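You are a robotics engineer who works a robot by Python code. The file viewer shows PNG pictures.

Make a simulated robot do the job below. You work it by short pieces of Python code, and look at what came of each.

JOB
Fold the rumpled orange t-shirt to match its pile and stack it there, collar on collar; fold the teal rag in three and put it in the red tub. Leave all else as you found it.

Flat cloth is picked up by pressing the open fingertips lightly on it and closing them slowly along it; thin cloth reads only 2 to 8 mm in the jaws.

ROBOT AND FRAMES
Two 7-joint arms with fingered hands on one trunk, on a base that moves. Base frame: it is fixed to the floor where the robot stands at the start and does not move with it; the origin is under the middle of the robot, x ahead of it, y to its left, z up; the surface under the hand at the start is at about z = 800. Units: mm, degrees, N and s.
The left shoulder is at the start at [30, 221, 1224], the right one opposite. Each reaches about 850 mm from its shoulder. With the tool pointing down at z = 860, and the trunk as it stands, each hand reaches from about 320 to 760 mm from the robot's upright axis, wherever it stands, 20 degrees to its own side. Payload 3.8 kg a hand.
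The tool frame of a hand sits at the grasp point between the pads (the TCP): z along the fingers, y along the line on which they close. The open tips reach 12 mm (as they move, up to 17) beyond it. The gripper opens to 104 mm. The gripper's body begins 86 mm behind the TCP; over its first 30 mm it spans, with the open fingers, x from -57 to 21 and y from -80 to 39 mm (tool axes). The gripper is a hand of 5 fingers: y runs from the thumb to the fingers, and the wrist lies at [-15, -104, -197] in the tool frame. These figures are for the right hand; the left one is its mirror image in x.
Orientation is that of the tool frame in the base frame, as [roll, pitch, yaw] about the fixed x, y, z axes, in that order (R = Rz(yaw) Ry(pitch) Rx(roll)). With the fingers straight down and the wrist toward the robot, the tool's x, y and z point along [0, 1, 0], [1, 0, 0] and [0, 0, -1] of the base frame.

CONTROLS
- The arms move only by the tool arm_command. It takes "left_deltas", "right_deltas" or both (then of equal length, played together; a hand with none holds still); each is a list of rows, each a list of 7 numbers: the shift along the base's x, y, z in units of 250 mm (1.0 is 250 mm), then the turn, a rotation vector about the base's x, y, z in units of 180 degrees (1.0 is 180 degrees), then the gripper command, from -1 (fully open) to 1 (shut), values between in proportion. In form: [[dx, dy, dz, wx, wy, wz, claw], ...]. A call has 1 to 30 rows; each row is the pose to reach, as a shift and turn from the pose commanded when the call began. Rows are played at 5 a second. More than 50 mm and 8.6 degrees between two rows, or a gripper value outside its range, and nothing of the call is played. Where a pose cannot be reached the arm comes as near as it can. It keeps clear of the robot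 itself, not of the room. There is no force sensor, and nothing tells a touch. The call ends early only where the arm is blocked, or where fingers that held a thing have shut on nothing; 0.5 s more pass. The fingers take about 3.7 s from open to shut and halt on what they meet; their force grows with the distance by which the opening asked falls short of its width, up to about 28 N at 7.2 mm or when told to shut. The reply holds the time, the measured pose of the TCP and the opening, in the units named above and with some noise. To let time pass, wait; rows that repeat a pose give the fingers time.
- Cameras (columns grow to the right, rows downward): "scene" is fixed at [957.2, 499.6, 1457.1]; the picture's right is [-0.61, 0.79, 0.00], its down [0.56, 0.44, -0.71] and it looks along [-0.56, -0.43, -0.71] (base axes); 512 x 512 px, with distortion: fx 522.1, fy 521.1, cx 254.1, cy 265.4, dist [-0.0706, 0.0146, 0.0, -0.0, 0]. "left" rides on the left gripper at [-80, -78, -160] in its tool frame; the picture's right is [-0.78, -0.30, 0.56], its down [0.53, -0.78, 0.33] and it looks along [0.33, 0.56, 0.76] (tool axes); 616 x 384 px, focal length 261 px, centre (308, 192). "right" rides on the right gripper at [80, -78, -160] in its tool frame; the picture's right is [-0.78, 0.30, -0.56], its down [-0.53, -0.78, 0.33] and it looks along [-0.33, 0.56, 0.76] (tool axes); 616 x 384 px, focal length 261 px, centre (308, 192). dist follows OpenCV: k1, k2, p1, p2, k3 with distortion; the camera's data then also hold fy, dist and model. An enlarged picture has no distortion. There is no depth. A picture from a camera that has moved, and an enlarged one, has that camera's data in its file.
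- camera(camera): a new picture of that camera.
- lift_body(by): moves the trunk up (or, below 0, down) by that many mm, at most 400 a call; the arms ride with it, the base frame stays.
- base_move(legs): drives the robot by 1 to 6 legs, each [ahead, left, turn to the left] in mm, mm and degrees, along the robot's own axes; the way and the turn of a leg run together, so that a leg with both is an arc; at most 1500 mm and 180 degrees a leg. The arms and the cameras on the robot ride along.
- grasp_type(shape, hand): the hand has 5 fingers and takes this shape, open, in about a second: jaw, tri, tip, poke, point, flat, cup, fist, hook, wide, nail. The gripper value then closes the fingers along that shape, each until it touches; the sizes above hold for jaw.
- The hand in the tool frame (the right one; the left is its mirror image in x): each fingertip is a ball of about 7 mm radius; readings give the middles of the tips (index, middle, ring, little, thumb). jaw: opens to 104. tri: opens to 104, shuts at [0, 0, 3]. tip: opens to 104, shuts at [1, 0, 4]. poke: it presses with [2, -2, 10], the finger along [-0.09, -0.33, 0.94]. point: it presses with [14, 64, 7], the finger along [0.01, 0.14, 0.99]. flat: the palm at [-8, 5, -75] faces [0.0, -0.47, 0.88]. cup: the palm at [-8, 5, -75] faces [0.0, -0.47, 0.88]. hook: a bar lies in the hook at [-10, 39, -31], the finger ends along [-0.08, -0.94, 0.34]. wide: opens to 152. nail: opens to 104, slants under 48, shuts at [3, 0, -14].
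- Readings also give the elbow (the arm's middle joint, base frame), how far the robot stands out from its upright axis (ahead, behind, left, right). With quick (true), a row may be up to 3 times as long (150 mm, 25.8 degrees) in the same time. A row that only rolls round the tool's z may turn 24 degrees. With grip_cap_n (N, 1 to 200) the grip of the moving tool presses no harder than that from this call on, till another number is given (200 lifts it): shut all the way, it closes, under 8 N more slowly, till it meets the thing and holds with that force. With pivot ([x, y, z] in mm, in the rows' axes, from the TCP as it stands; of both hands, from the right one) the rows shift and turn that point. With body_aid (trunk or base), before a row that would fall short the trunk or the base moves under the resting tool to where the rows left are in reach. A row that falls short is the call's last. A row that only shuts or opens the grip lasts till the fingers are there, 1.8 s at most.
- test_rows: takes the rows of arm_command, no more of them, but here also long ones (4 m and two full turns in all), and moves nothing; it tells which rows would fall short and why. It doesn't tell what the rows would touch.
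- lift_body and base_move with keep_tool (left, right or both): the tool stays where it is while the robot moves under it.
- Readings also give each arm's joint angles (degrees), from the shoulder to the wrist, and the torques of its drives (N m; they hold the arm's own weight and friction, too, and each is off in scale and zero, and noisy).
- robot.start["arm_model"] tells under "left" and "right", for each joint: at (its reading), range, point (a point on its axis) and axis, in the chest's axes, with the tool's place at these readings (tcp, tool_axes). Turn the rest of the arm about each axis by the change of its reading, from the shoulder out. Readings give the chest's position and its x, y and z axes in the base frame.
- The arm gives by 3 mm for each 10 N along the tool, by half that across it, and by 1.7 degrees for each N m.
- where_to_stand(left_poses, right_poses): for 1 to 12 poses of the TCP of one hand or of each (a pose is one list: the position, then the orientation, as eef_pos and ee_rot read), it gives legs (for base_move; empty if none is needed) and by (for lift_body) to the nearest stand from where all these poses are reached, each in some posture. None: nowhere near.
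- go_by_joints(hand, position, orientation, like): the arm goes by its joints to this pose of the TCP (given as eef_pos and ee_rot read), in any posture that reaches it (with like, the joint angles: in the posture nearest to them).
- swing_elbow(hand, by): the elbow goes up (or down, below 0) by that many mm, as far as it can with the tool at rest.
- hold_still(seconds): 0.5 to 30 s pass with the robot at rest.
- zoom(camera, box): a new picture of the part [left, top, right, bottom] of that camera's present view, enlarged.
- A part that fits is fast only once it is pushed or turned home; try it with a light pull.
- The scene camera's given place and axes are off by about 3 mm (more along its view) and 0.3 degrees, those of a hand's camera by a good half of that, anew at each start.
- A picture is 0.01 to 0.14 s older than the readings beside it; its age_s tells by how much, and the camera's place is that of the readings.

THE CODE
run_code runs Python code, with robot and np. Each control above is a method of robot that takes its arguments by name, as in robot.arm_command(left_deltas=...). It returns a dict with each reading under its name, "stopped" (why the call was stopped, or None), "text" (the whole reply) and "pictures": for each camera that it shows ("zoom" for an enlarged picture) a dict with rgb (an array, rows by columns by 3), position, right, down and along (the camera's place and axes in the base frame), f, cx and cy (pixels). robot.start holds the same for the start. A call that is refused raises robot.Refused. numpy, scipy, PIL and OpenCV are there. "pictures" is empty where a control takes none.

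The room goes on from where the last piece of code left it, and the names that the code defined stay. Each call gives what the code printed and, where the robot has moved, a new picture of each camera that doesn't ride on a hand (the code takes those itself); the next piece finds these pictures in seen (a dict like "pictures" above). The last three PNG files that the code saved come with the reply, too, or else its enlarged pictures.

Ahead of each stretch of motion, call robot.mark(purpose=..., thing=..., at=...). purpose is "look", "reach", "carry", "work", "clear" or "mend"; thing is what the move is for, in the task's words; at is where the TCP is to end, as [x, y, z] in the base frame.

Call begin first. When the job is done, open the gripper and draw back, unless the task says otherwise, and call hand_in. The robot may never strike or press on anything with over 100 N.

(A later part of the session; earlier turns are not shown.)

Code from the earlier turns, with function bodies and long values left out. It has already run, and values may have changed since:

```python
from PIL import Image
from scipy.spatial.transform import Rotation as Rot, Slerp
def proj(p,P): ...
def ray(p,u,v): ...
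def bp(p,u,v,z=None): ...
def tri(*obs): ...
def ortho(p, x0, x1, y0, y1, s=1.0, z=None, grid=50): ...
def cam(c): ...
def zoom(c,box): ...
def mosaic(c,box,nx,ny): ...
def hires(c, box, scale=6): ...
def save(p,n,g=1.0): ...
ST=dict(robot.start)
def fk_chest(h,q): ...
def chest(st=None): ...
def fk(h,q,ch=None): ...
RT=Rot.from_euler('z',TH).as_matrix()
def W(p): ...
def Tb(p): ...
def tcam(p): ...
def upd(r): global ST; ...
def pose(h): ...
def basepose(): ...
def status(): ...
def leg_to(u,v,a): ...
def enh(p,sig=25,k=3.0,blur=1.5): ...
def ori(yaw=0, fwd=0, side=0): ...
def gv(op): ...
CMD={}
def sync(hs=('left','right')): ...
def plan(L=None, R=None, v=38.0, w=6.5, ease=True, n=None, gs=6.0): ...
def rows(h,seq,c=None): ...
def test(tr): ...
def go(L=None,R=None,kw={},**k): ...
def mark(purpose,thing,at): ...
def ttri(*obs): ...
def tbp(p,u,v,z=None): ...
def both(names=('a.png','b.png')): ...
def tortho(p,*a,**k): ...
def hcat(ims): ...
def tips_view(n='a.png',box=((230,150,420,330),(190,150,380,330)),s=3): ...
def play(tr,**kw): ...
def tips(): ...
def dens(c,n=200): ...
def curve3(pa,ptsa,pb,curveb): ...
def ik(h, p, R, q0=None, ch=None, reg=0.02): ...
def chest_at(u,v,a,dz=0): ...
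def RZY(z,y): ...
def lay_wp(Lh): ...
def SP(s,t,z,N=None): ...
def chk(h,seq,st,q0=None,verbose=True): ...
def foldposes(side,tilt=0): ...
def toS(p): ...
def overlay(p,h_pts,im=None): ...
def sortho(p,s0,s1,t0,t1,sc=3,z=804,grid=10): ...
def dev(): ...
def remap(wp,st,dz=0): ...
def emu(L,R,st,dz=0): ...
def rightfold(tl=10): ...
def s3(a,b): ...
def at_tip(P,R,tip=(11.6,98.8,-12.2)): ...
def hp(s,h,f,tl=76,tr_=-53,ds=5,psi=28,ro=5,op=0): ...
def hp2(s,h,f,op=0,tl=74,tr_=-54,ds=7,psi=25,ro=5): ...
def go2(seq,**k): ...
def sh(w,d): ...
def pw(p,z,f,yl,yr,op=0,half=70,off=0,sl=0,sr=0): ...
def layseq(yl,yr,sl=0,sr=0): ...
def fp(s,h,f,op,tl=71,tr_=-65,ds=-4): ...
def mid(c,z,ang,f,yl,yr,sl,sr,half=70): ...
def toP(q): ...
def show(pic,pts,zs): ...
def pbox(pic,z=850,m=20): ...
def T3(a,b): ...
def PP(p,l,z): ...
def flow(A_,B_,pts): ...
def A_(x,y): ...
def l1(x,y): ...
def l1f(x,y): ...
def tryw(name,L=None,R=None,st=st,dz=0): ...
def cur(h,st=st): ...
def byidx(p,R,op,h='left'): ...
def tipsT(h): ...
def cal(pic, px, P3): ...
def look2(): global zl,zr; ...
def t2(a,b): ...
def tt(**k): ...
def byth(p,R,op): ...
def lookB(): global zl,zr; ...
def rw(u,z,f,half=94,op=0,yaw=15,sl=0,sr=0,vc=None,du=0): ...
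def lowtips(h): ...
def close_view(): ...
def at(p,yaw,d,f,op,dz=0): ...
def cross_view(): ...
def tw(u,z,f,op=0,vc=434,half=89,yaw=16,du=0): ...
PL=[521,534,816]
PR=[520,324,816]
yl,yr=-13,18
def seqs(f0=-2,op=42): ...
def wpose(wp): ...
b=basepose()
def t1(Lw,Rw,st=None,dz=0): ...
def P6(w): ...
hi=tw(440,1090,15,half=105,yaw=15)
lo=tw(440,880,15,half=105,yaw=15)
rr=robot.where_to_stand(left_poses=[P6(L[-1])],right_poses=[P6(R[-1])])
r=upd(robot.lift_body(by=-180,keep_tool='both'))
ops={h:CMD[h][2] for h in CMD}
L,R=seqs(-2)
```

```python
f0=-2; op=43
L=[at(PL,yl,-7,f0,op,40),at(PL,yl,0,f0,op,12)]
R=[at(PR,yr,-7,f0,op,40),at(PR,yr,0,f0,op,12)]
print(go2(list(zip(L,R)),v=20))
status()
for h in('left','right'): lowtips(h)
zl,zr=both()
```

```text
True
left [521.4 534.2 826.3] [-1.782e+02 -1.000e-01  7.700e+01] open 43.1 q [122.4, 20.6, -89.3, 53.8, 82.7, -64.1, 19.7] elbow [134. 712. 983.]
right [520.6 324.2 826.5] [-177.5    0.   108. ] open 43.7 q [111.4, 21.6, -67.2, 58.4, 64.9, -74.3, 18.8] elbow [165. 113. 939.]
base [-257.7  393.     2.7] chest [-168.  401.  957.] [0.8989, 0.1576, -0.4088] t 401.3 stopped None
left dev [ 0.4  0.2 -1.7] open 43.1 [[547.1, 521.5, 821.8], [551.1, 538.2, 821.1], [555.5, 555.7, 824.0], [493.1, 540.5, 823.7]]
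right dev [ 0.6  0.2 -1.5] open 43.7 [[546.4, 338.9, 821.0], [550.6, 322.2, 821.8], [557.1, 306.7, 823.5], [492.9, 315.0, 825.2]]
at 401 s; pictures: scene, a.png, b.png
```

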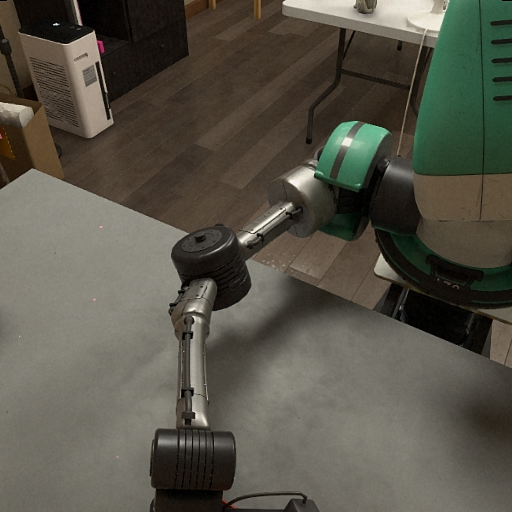

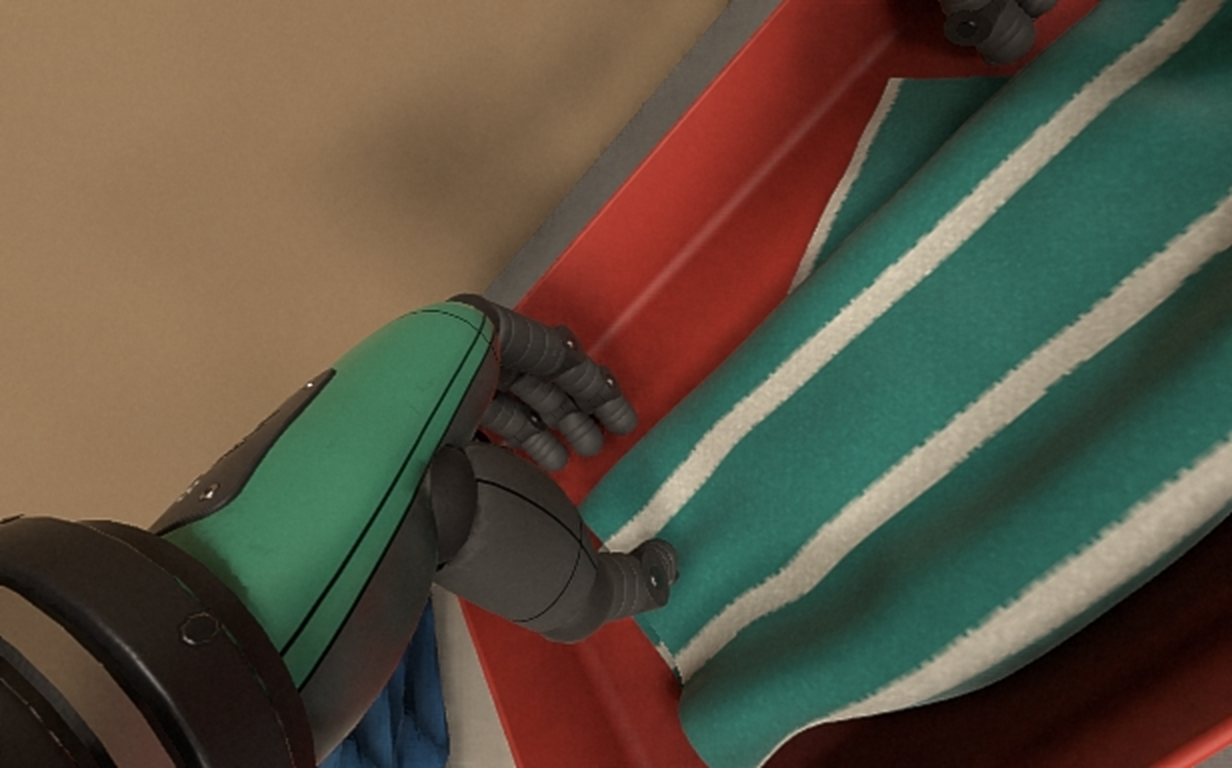

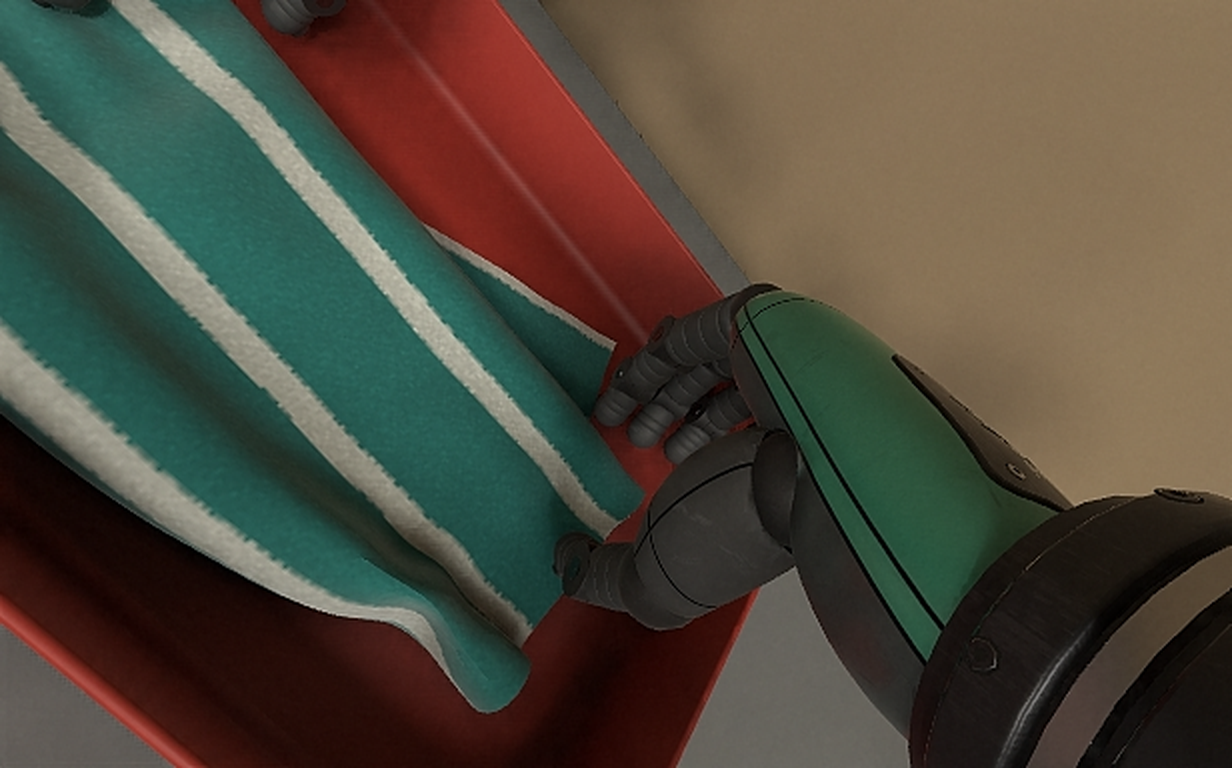

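```python
close_view()
A=tortho(zl,440,600,480,600,5,z=814,grid=10); B=tortho(zr,440,600,270,390,5,z=814,grid=10)
Image.fromarray(np.hstack([np.array(A),np.array(B)])).save('b.png')
print(t2((890,79),(615,345)))
a=zoom('left',[400,0,616,135]); b_=zoom('right',[0,0,216,135])
Image.fromarray(np.hstack([(255*(x['rgb']/255.)**0.6).astype(np.uint8) for x in (a,b_)])).save('c.png')
```

```text
(array([582.2, 355.5, 804.8]), array([1.6, 1.6]))
at 401 s; pictures: a.png, b.png, c.png
```

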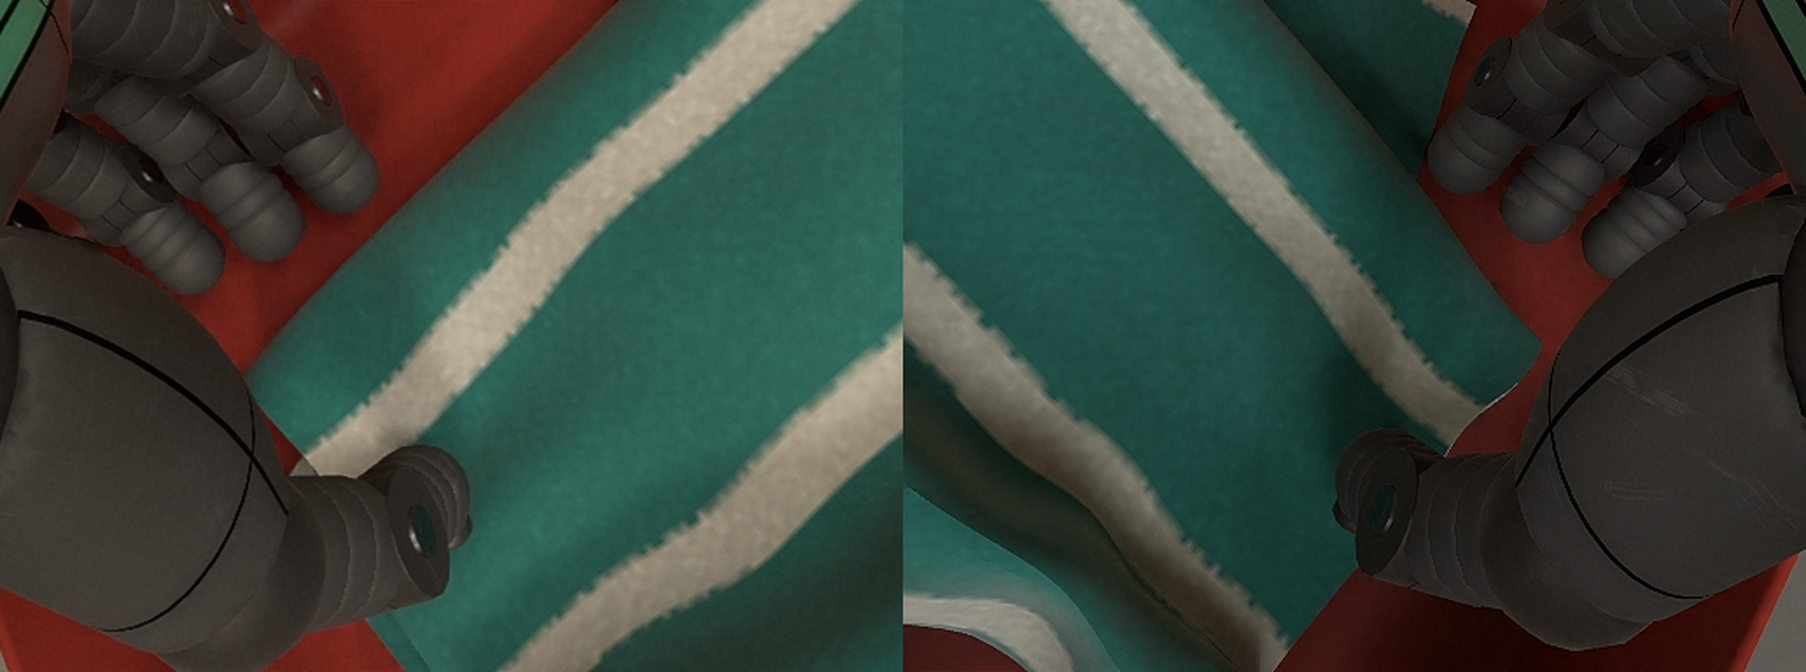

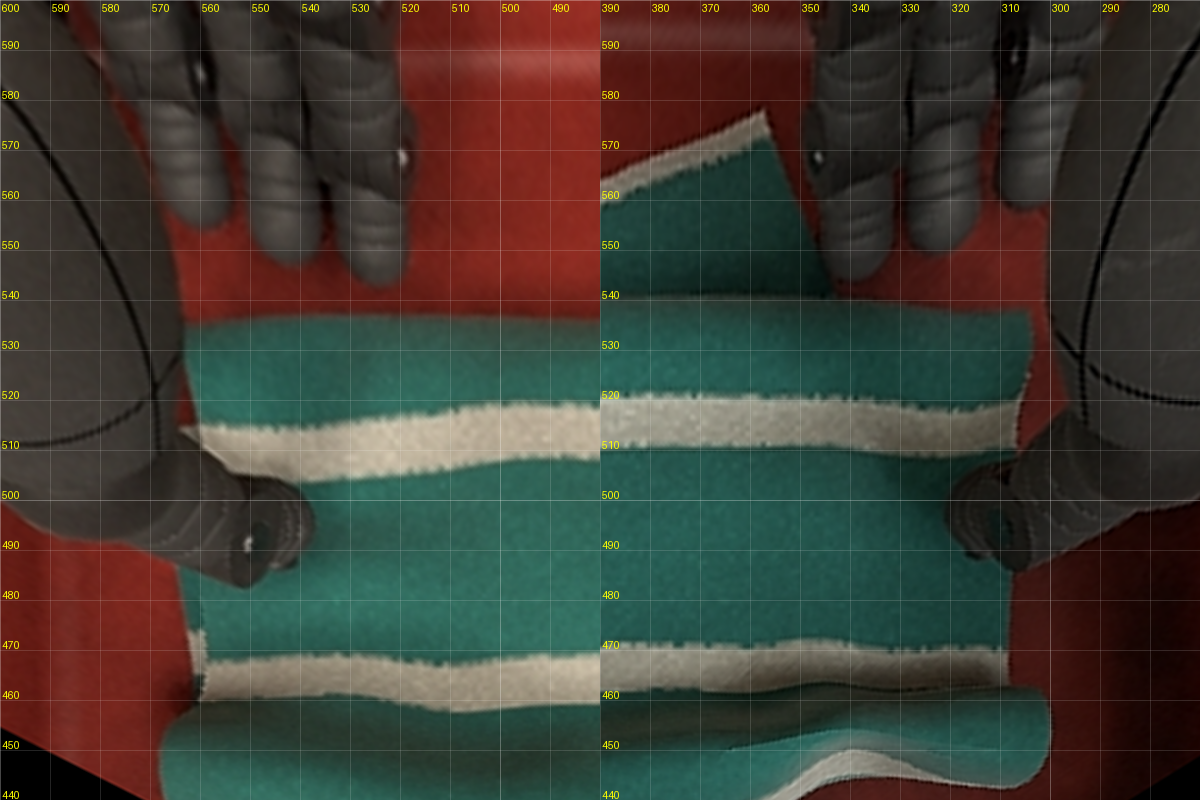

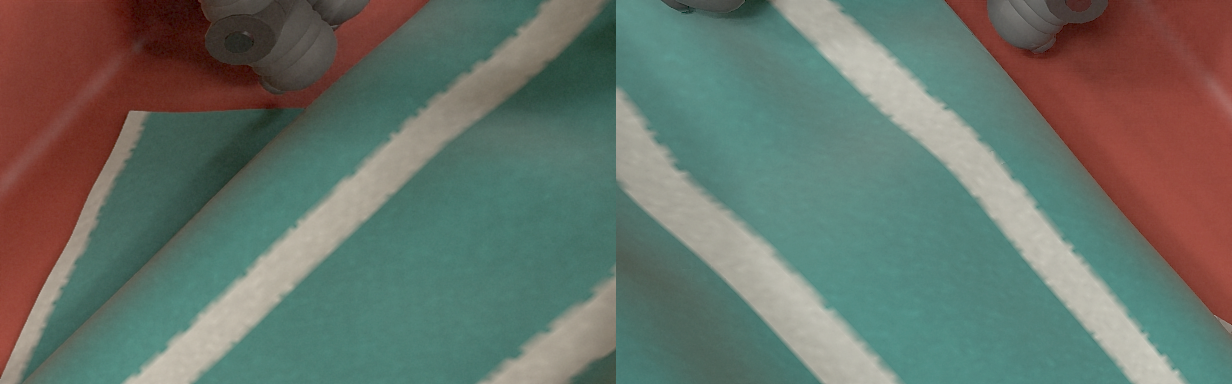

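```python
PL=[519.5,533,816]; PR=[520,327,816]; yr=13
L=[at(PL,yl,0,-2,43,8),at(PL,yl,0,-3,43,2.5)]
R=[at(PR,yr,0,-2,43,9),at(PR,yr,0,-3,43,2.5)]
print(go2(list(zip(L,R)),v=6,ease=False))
for h in('left','right'): lowtips(h); print(ST[h+'_fingertips'])
close_view(); cross_view()
```

```text
True
left dev [ 0.3 -0.2  0.6] open 43.4 [[545.8, 520.4, 813.3], [549.5, 536.8, 813.4], [553.9, 554.2, 816.2], [491.5, 539.2, 817.0]]
[[-6.2, 28.3, 4.5], [10.6, 28.2, 4.3], [28.6, 28.4, 1.5], [42.5, 31.6, -12.7], [-0.2, -28.9, 3.5]]
right dev [-0.3  1.   1.7] open 44.2 [[546.7, 340.4, 814.6], [549.4, 323.4, 815.3], [554.5, 307.3, 817.1], [491.3, 321.3, 819.0]]
[[6.1, 29.3, 4.2], [-11.1, 28.1, 3.5], [-27.9, 29.4, 1.7], [-43.2, 31.9, -12.0], [-0.2, -29.1, 2.6]]
at 402 s; pictures: scene, a.png, b.png
```

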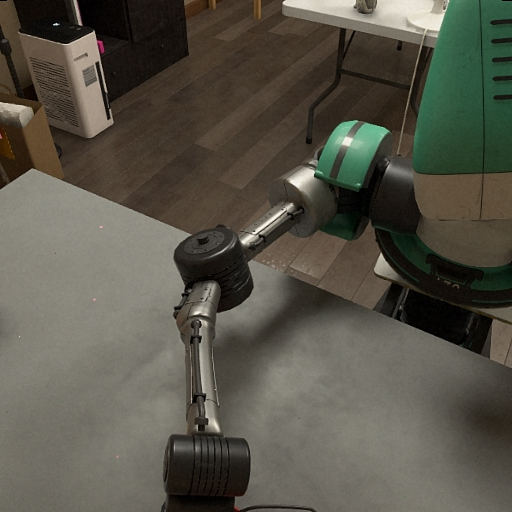

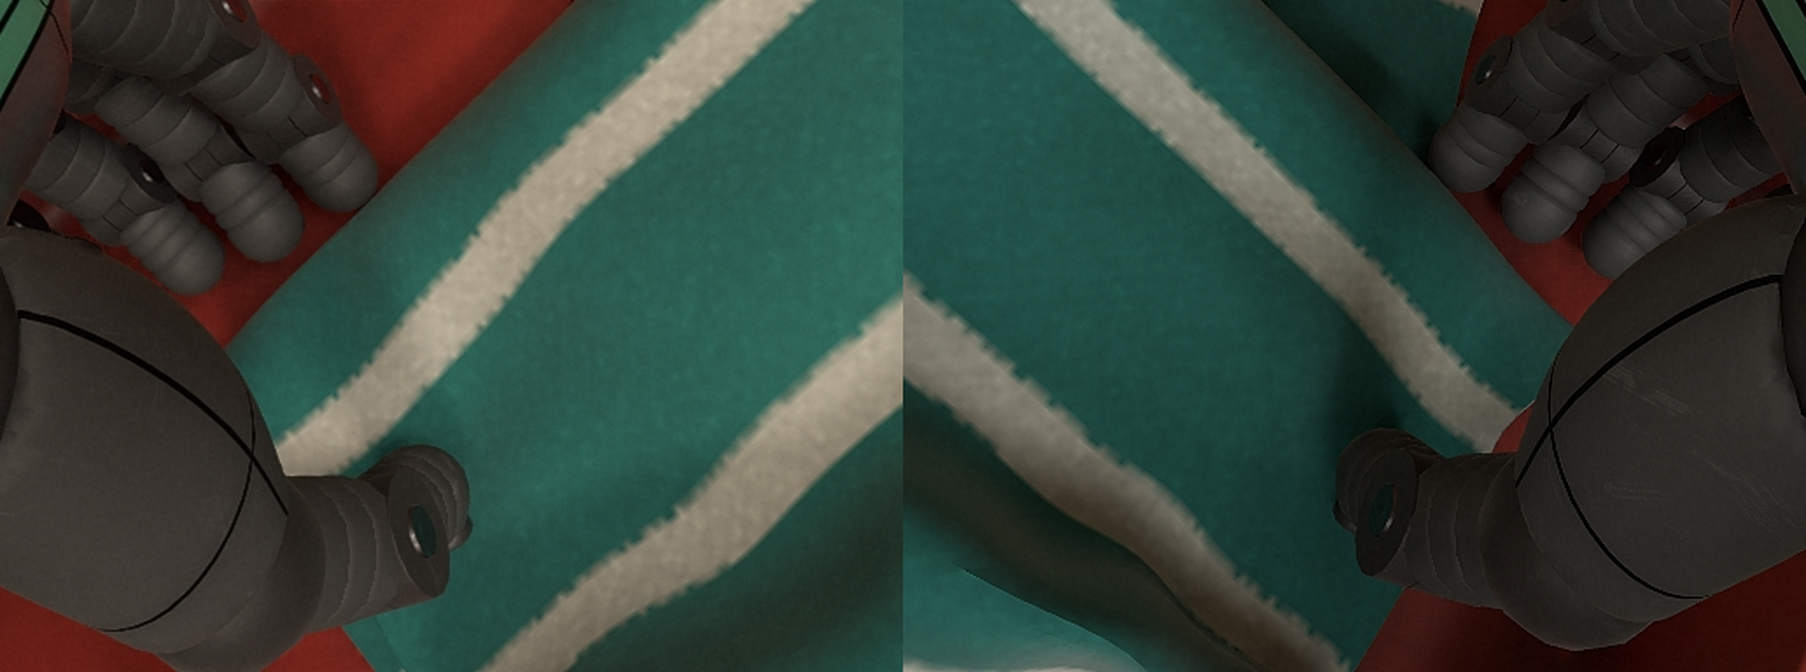

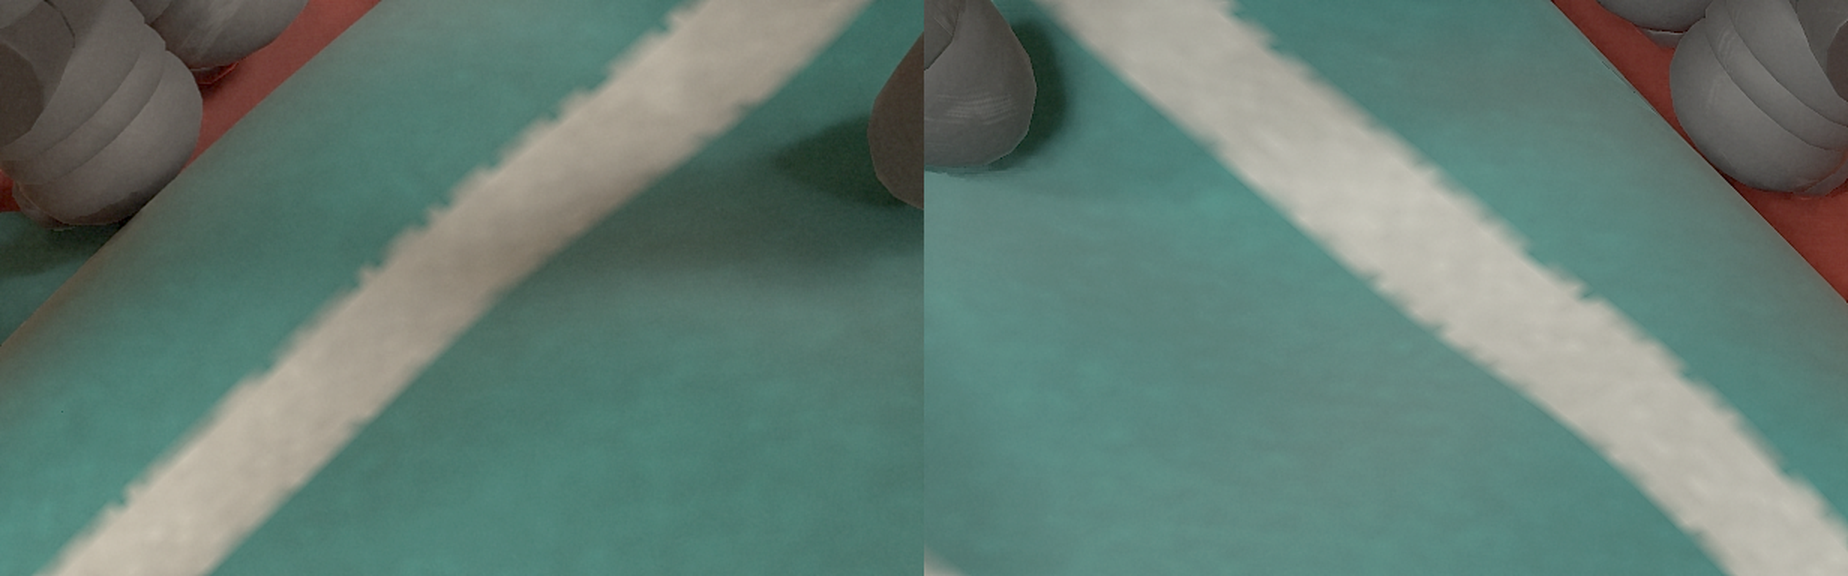

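```python
L=[at(PL,yl,0,-2,43,0),at(PL,yl,-4,-2.5,21,0),at(PL,yl,-7,-3,0,0.5)]
R=[at(PR,yr,0,-1.5,43,1.5),at(PR,yr,-4,-2,21,1.5),at(PR,yr,-7,-3,0,1.5)]
tr=plan(L=L,R=R,v=2.5,gs=3.5,ease=False)
for h in tr: tr[h]+= [tr[h][-1]]*2
print(len(tr['left']),test(tr)); play(tr)
for h in('left','right'): lowtips(h); print(ST[h+'_fingertips'])
close_view(); cross_view()
```

```text
16 every row is in reach
left dev [-0.3 -0.8  2. ] open 5.9 [[521.2, 524.4, 814.2], [524.6, 542.5, 815.1], [524.5, 559.3, 818.3], [512.1, 533.7, 819.5]]
[[-7.1, 10.9, 3.8], [11.3, 10.0, 2.9], [27.6, 6.0, -0.1], [43.9, 7.7, -11.8], [-0.1, -0.3, -1.0]]
right dev [-0.5  0.3  2.4] open 8.1 [[524.2, 335.7, 814.9], [525.7, 317.8, 816.4], [526.6, 300.0, 819.4], [511.6, 328.3, 821.5]]
[[7.1, 13.7, 4.3], [-10.7, 11.0, 2.9], [-28.2, 7.8, 0.1], [-43.1, 9.0, -12.3], [2.7, -0.6, -1.6]]
at 408 s; pictures: scene, a.png, b.png
```

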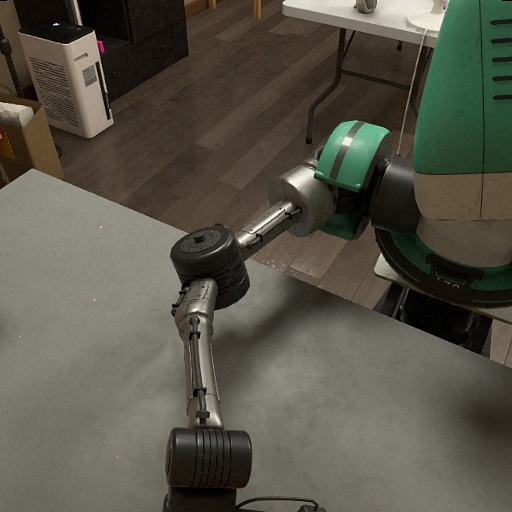

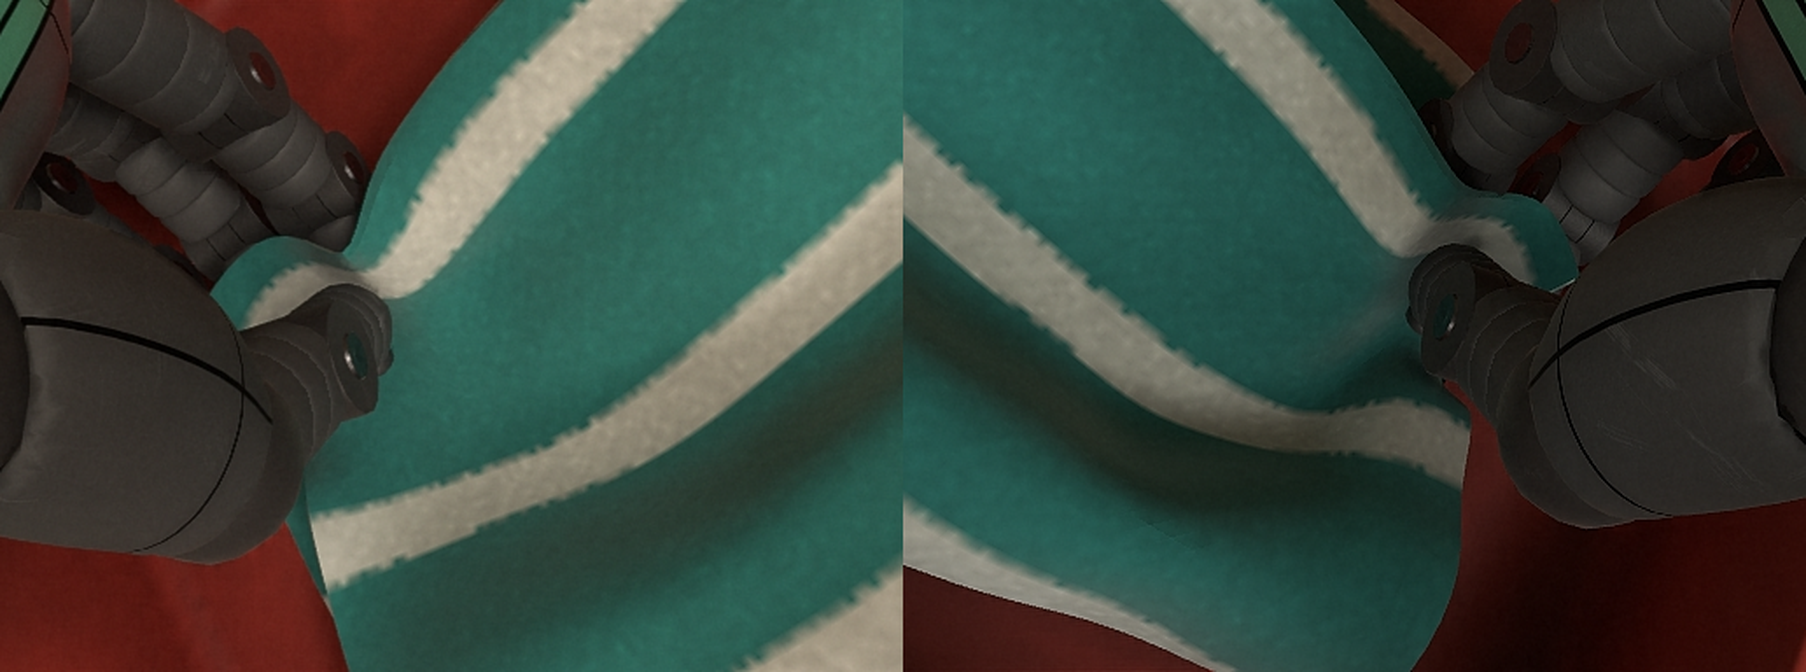

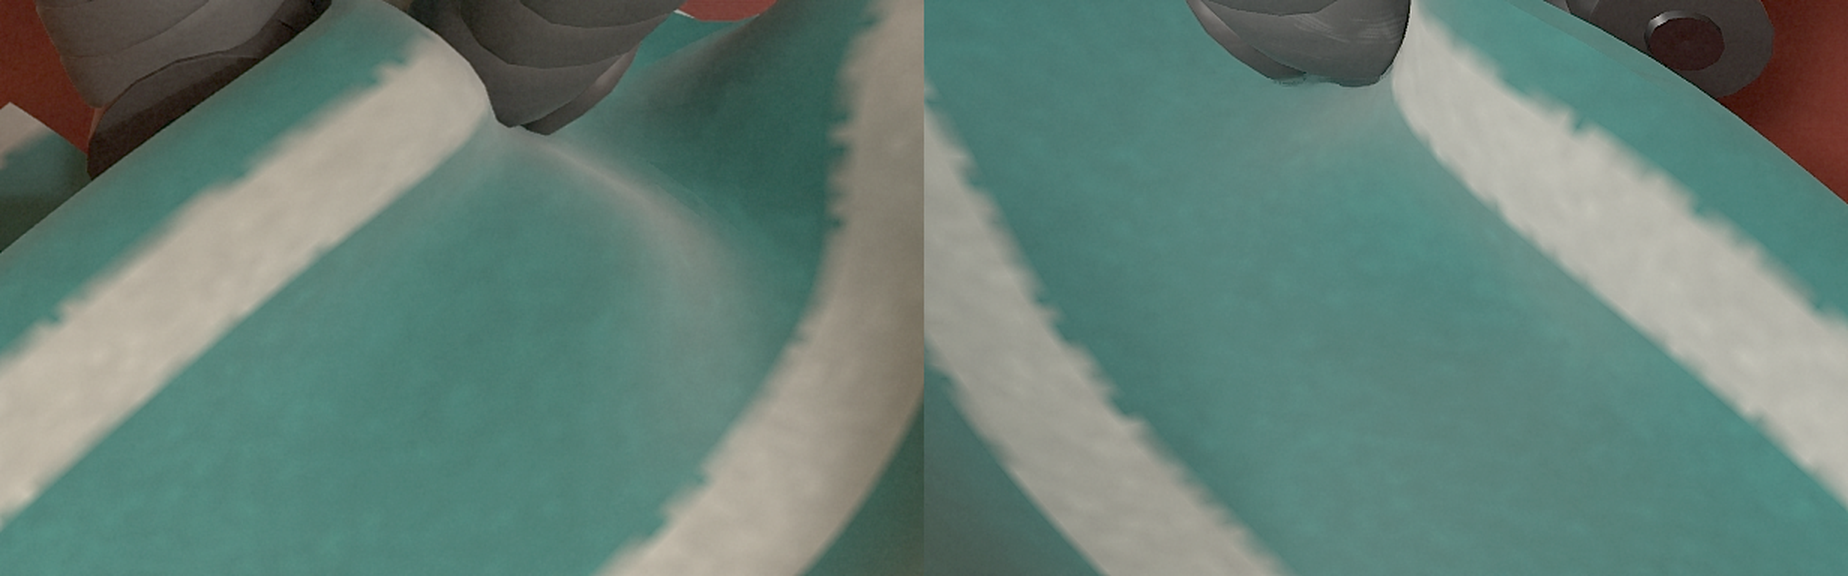

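```python
def tx(u,z,f,op=0,du=0): return tw(u,z,f,op=op,vc=431.5,half=103,yaw=13,du=du)
mark('mend','folded teal rag',[562,534,1078])
seq=[tx(513,850,-1),tx(520,940,4),tx(545,1030,8),tx(562,1078,10)]
print(go2(seq,v=22))
status()
zl,zr=both()
```

```text
left hand would fall short: row 11, 12, 13, 14 (row 11: the arm is stretched; short by 8.0 mm and 0.0 degrees; no clear posture reaches the last pose from here; it does with the base 100.0 mm ahead and 0.0 to the left; it does with the tool turned by [19.0, -23.0, 4.0] degrees about the base axes; with body_aid the robot looks for a place from which the rows are in reach)
right hand would fall short: row 12, 13, 14 (row 12: the arm is stretched; short by 10.0 mm and 0.0 degrees; no clear posture reaches the last pose from here; it does with the base 100.0 mm ahead and 0.0 to the left; it does with the tool turned by [27.0, -13.0, 4.0] degrees about the base axes; with body_aid the robot looks for a place from which the rows are in reach)
False
left [512.4 533.7 818.5] [-1.774e+02  1.000e-01  7.690e+01] open 5.9 q [121.6, 22.0, -89.2, 56.7, 82.1, -64.4, 21.2] elbow [133. 719. 978.]
right [512.7 325.8 819.9] [-1.772e+02 -1.000e-01  1.030e+02] open 8.1 q [110.5, 22.3, -67.9, 61.9, 61.8, -75.8, 26.5] elbow [163. 109. 935.]
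base [-257.7  393.     2.7] chest [-169.  401.  957.] [0.8995, 0.1578, -0.4073] t 406.2 stopped None
at 408 s; pictures: scene, a.png, b.png
```

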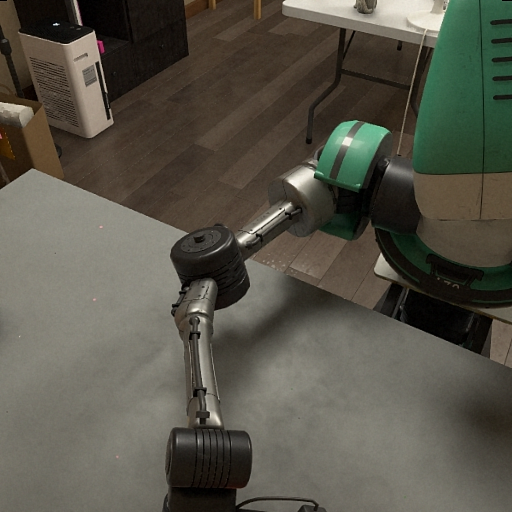

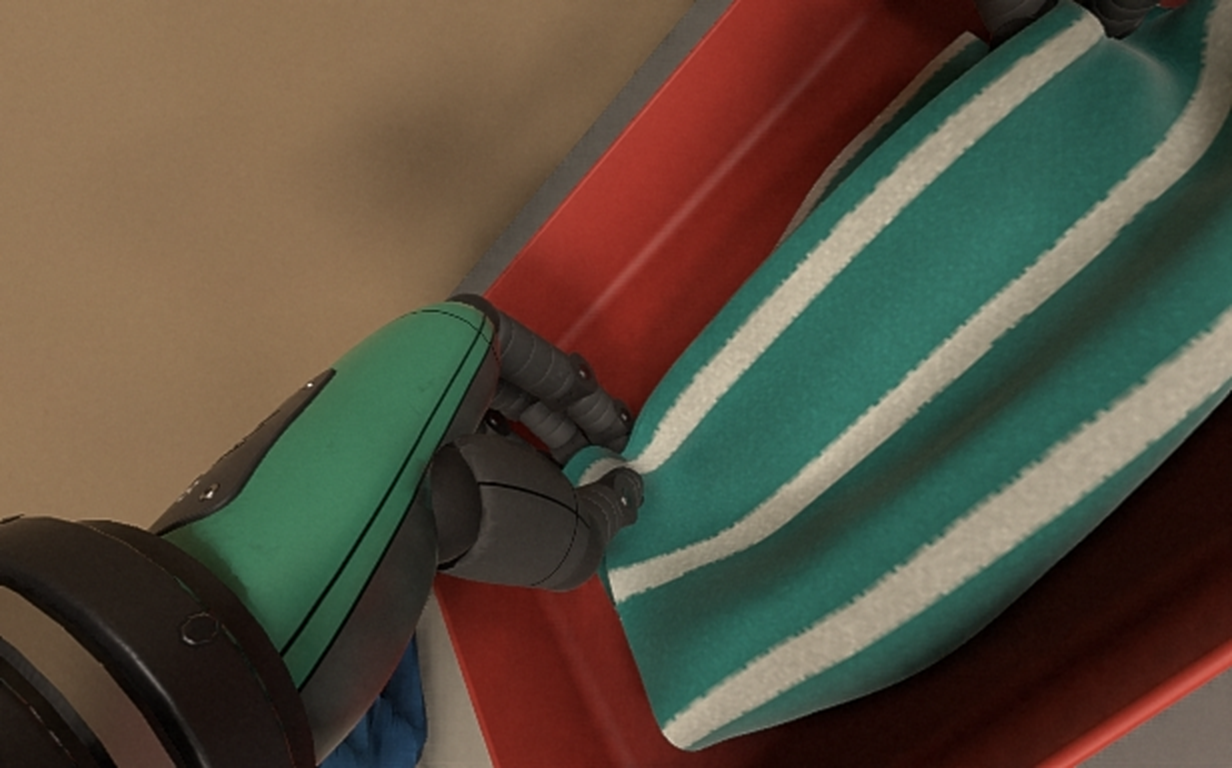

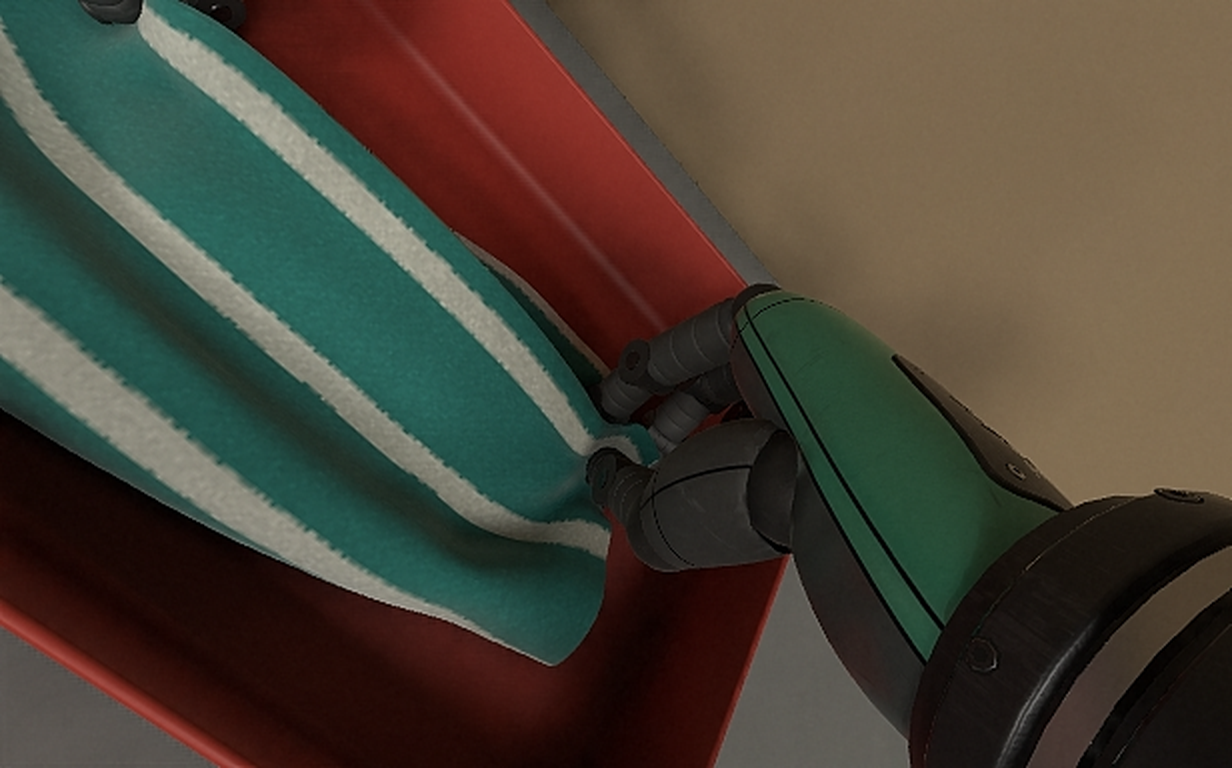

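```python
for u,f in ((562,16),(562,20),(562,25),(550,16),(550,20),(570,25)):
    seq=[tx(513,850,-1),tx(520,940,f*0.4),tx(u-17,1030,f*0.8),tx(u,1078,f)]
    print(u,f,tt(L=[a for a,b in seq],R=[b for a,b in seq],v=22))
```

```text
562 16 left hand would fall short: row 13, 14 (row 13: the arm is stretched; short by 9.0 mm and 1.0 degrees; no clear posture reaches the last pose from here; it does with the 
562 20 ok
562 25 ok
550 16 ok
550 20 ok
570 25 ok
at 408 s; pictures: scene
```

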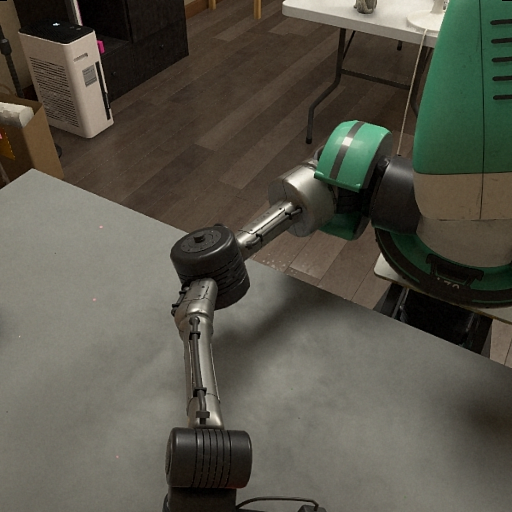

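```python
mark('mend','folded teal rag',[555,534,1072])
u,f=555,20
seq=[tx(513,850,-1),tx(520,940,f*0.4),tx(u-15,1030,f*0.8),tx(u,1072,f)]
print(go2(seq,v=22))
status()
zl,zr=both()
```

```text
True
left [ 555.6  534.8 1070.5] [160.    0.2  76.9] open 3.9 q [138.6, 12.4, -79.5, 35.1, 82.6, -62.0, 9.6] elbow [ 120.  670. 1064.]
right [ 555.3  328.9 1070.6] [160.4   0.3 103.2] open 1.4 q [132.1, 13.7, -62.0, 43.5, 60.5, -70.5, 17.3] elbow [ 153.  151. 1041.]
base [-257.7  393.     2.7] chest [-167.  401.  955.] [0.8976, 0.1574, -0.4118] t 411.0 stopped None
at 412 s; pictures: scene, a.png, b.png
```

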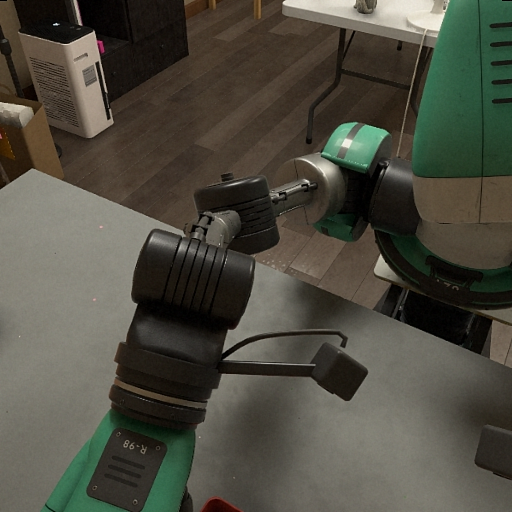

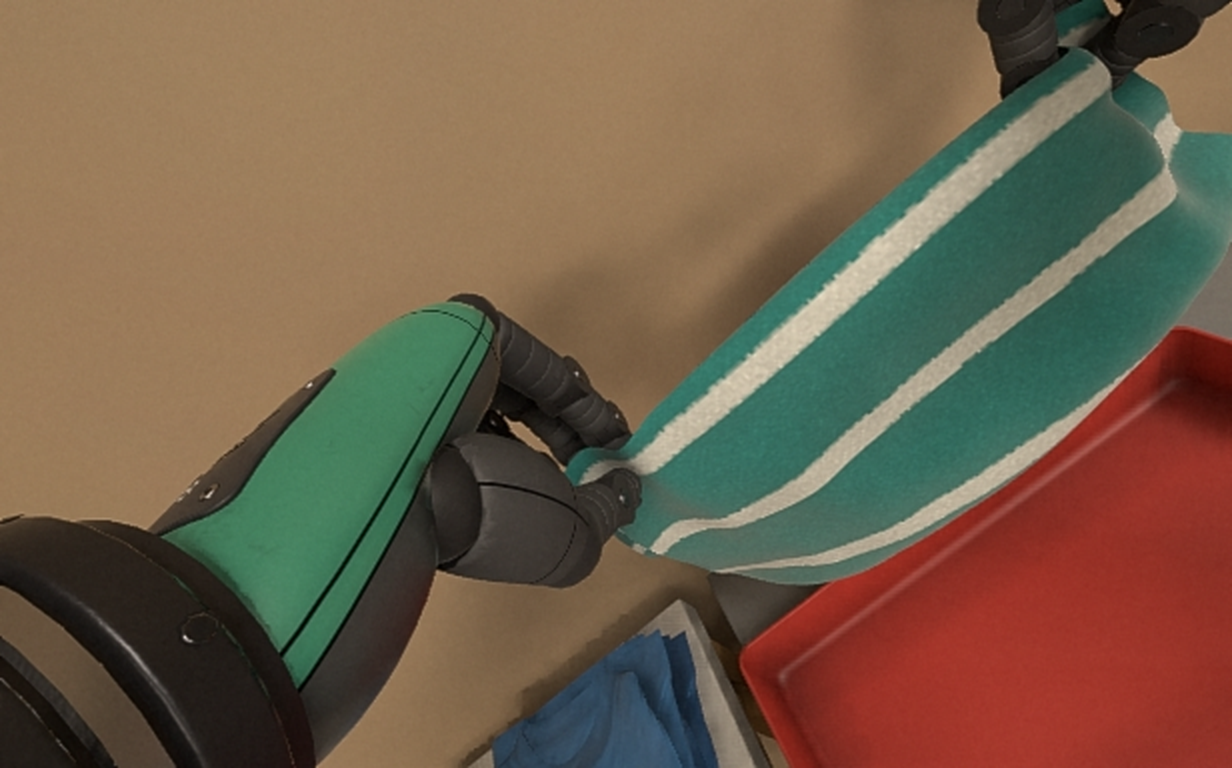

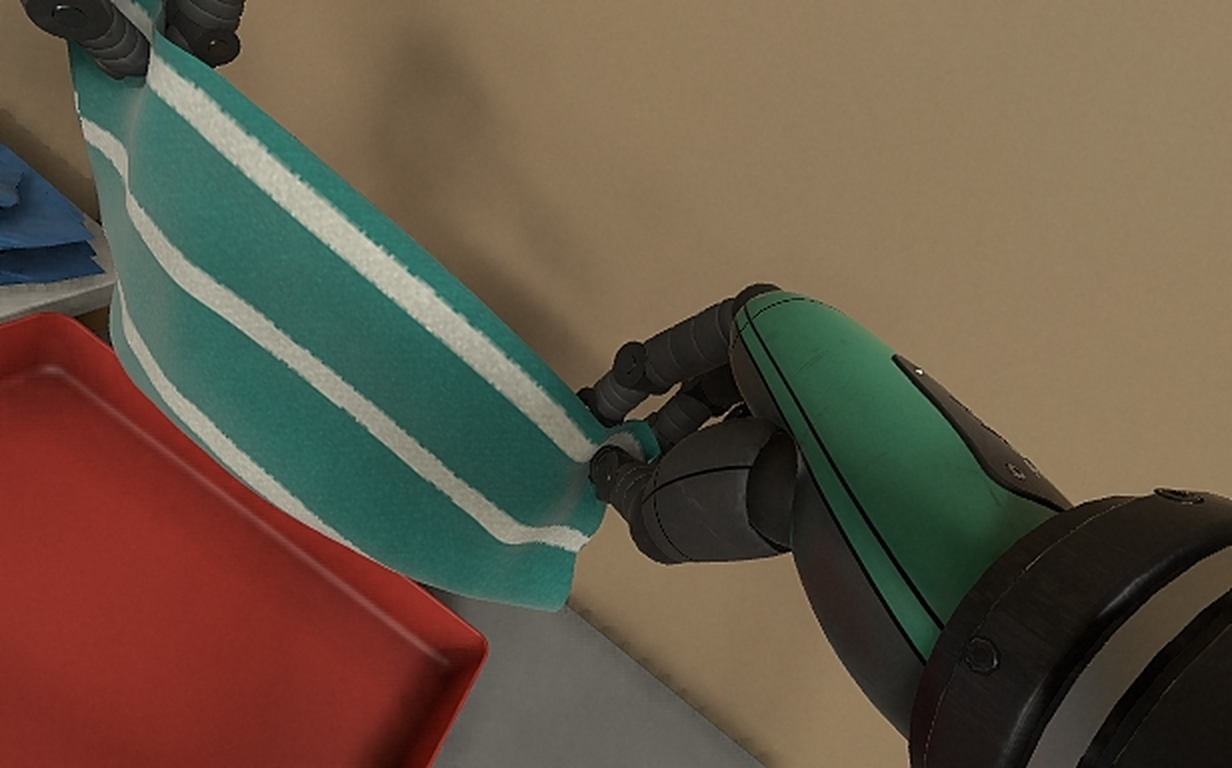

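```python
def gz(c,box,g=0.7,s=1.5):
    z=zoom(c,box); im=Image.fromarray((255*(z['rgb']/255.)**g).astype(np.uint8)); return np.array(im.resize((int(616*s),int(384*s)),Image.LANCZOS)),z
a,_=gz('left',[250,190,410,290]); b_,_=gz('right',[220,180,380,310-30])
Image.fromarray(np.hstack([a,b_])).save('a.png')
a,_=gz('left',[456,0,616,100]); b_,_=gz('right',[0,0,160,100])
Image.fromarray(np.hstack([a,b_])).save('b.png')
a,_=gz('left',[416,60,616,185]); b_,_=gz('right',[0,80,200,205])
Image.fromarray(np.hstack([a,b_])).save('c.png')
```

```text
at 412 s; pictures: a.png, b.png, c.png
```

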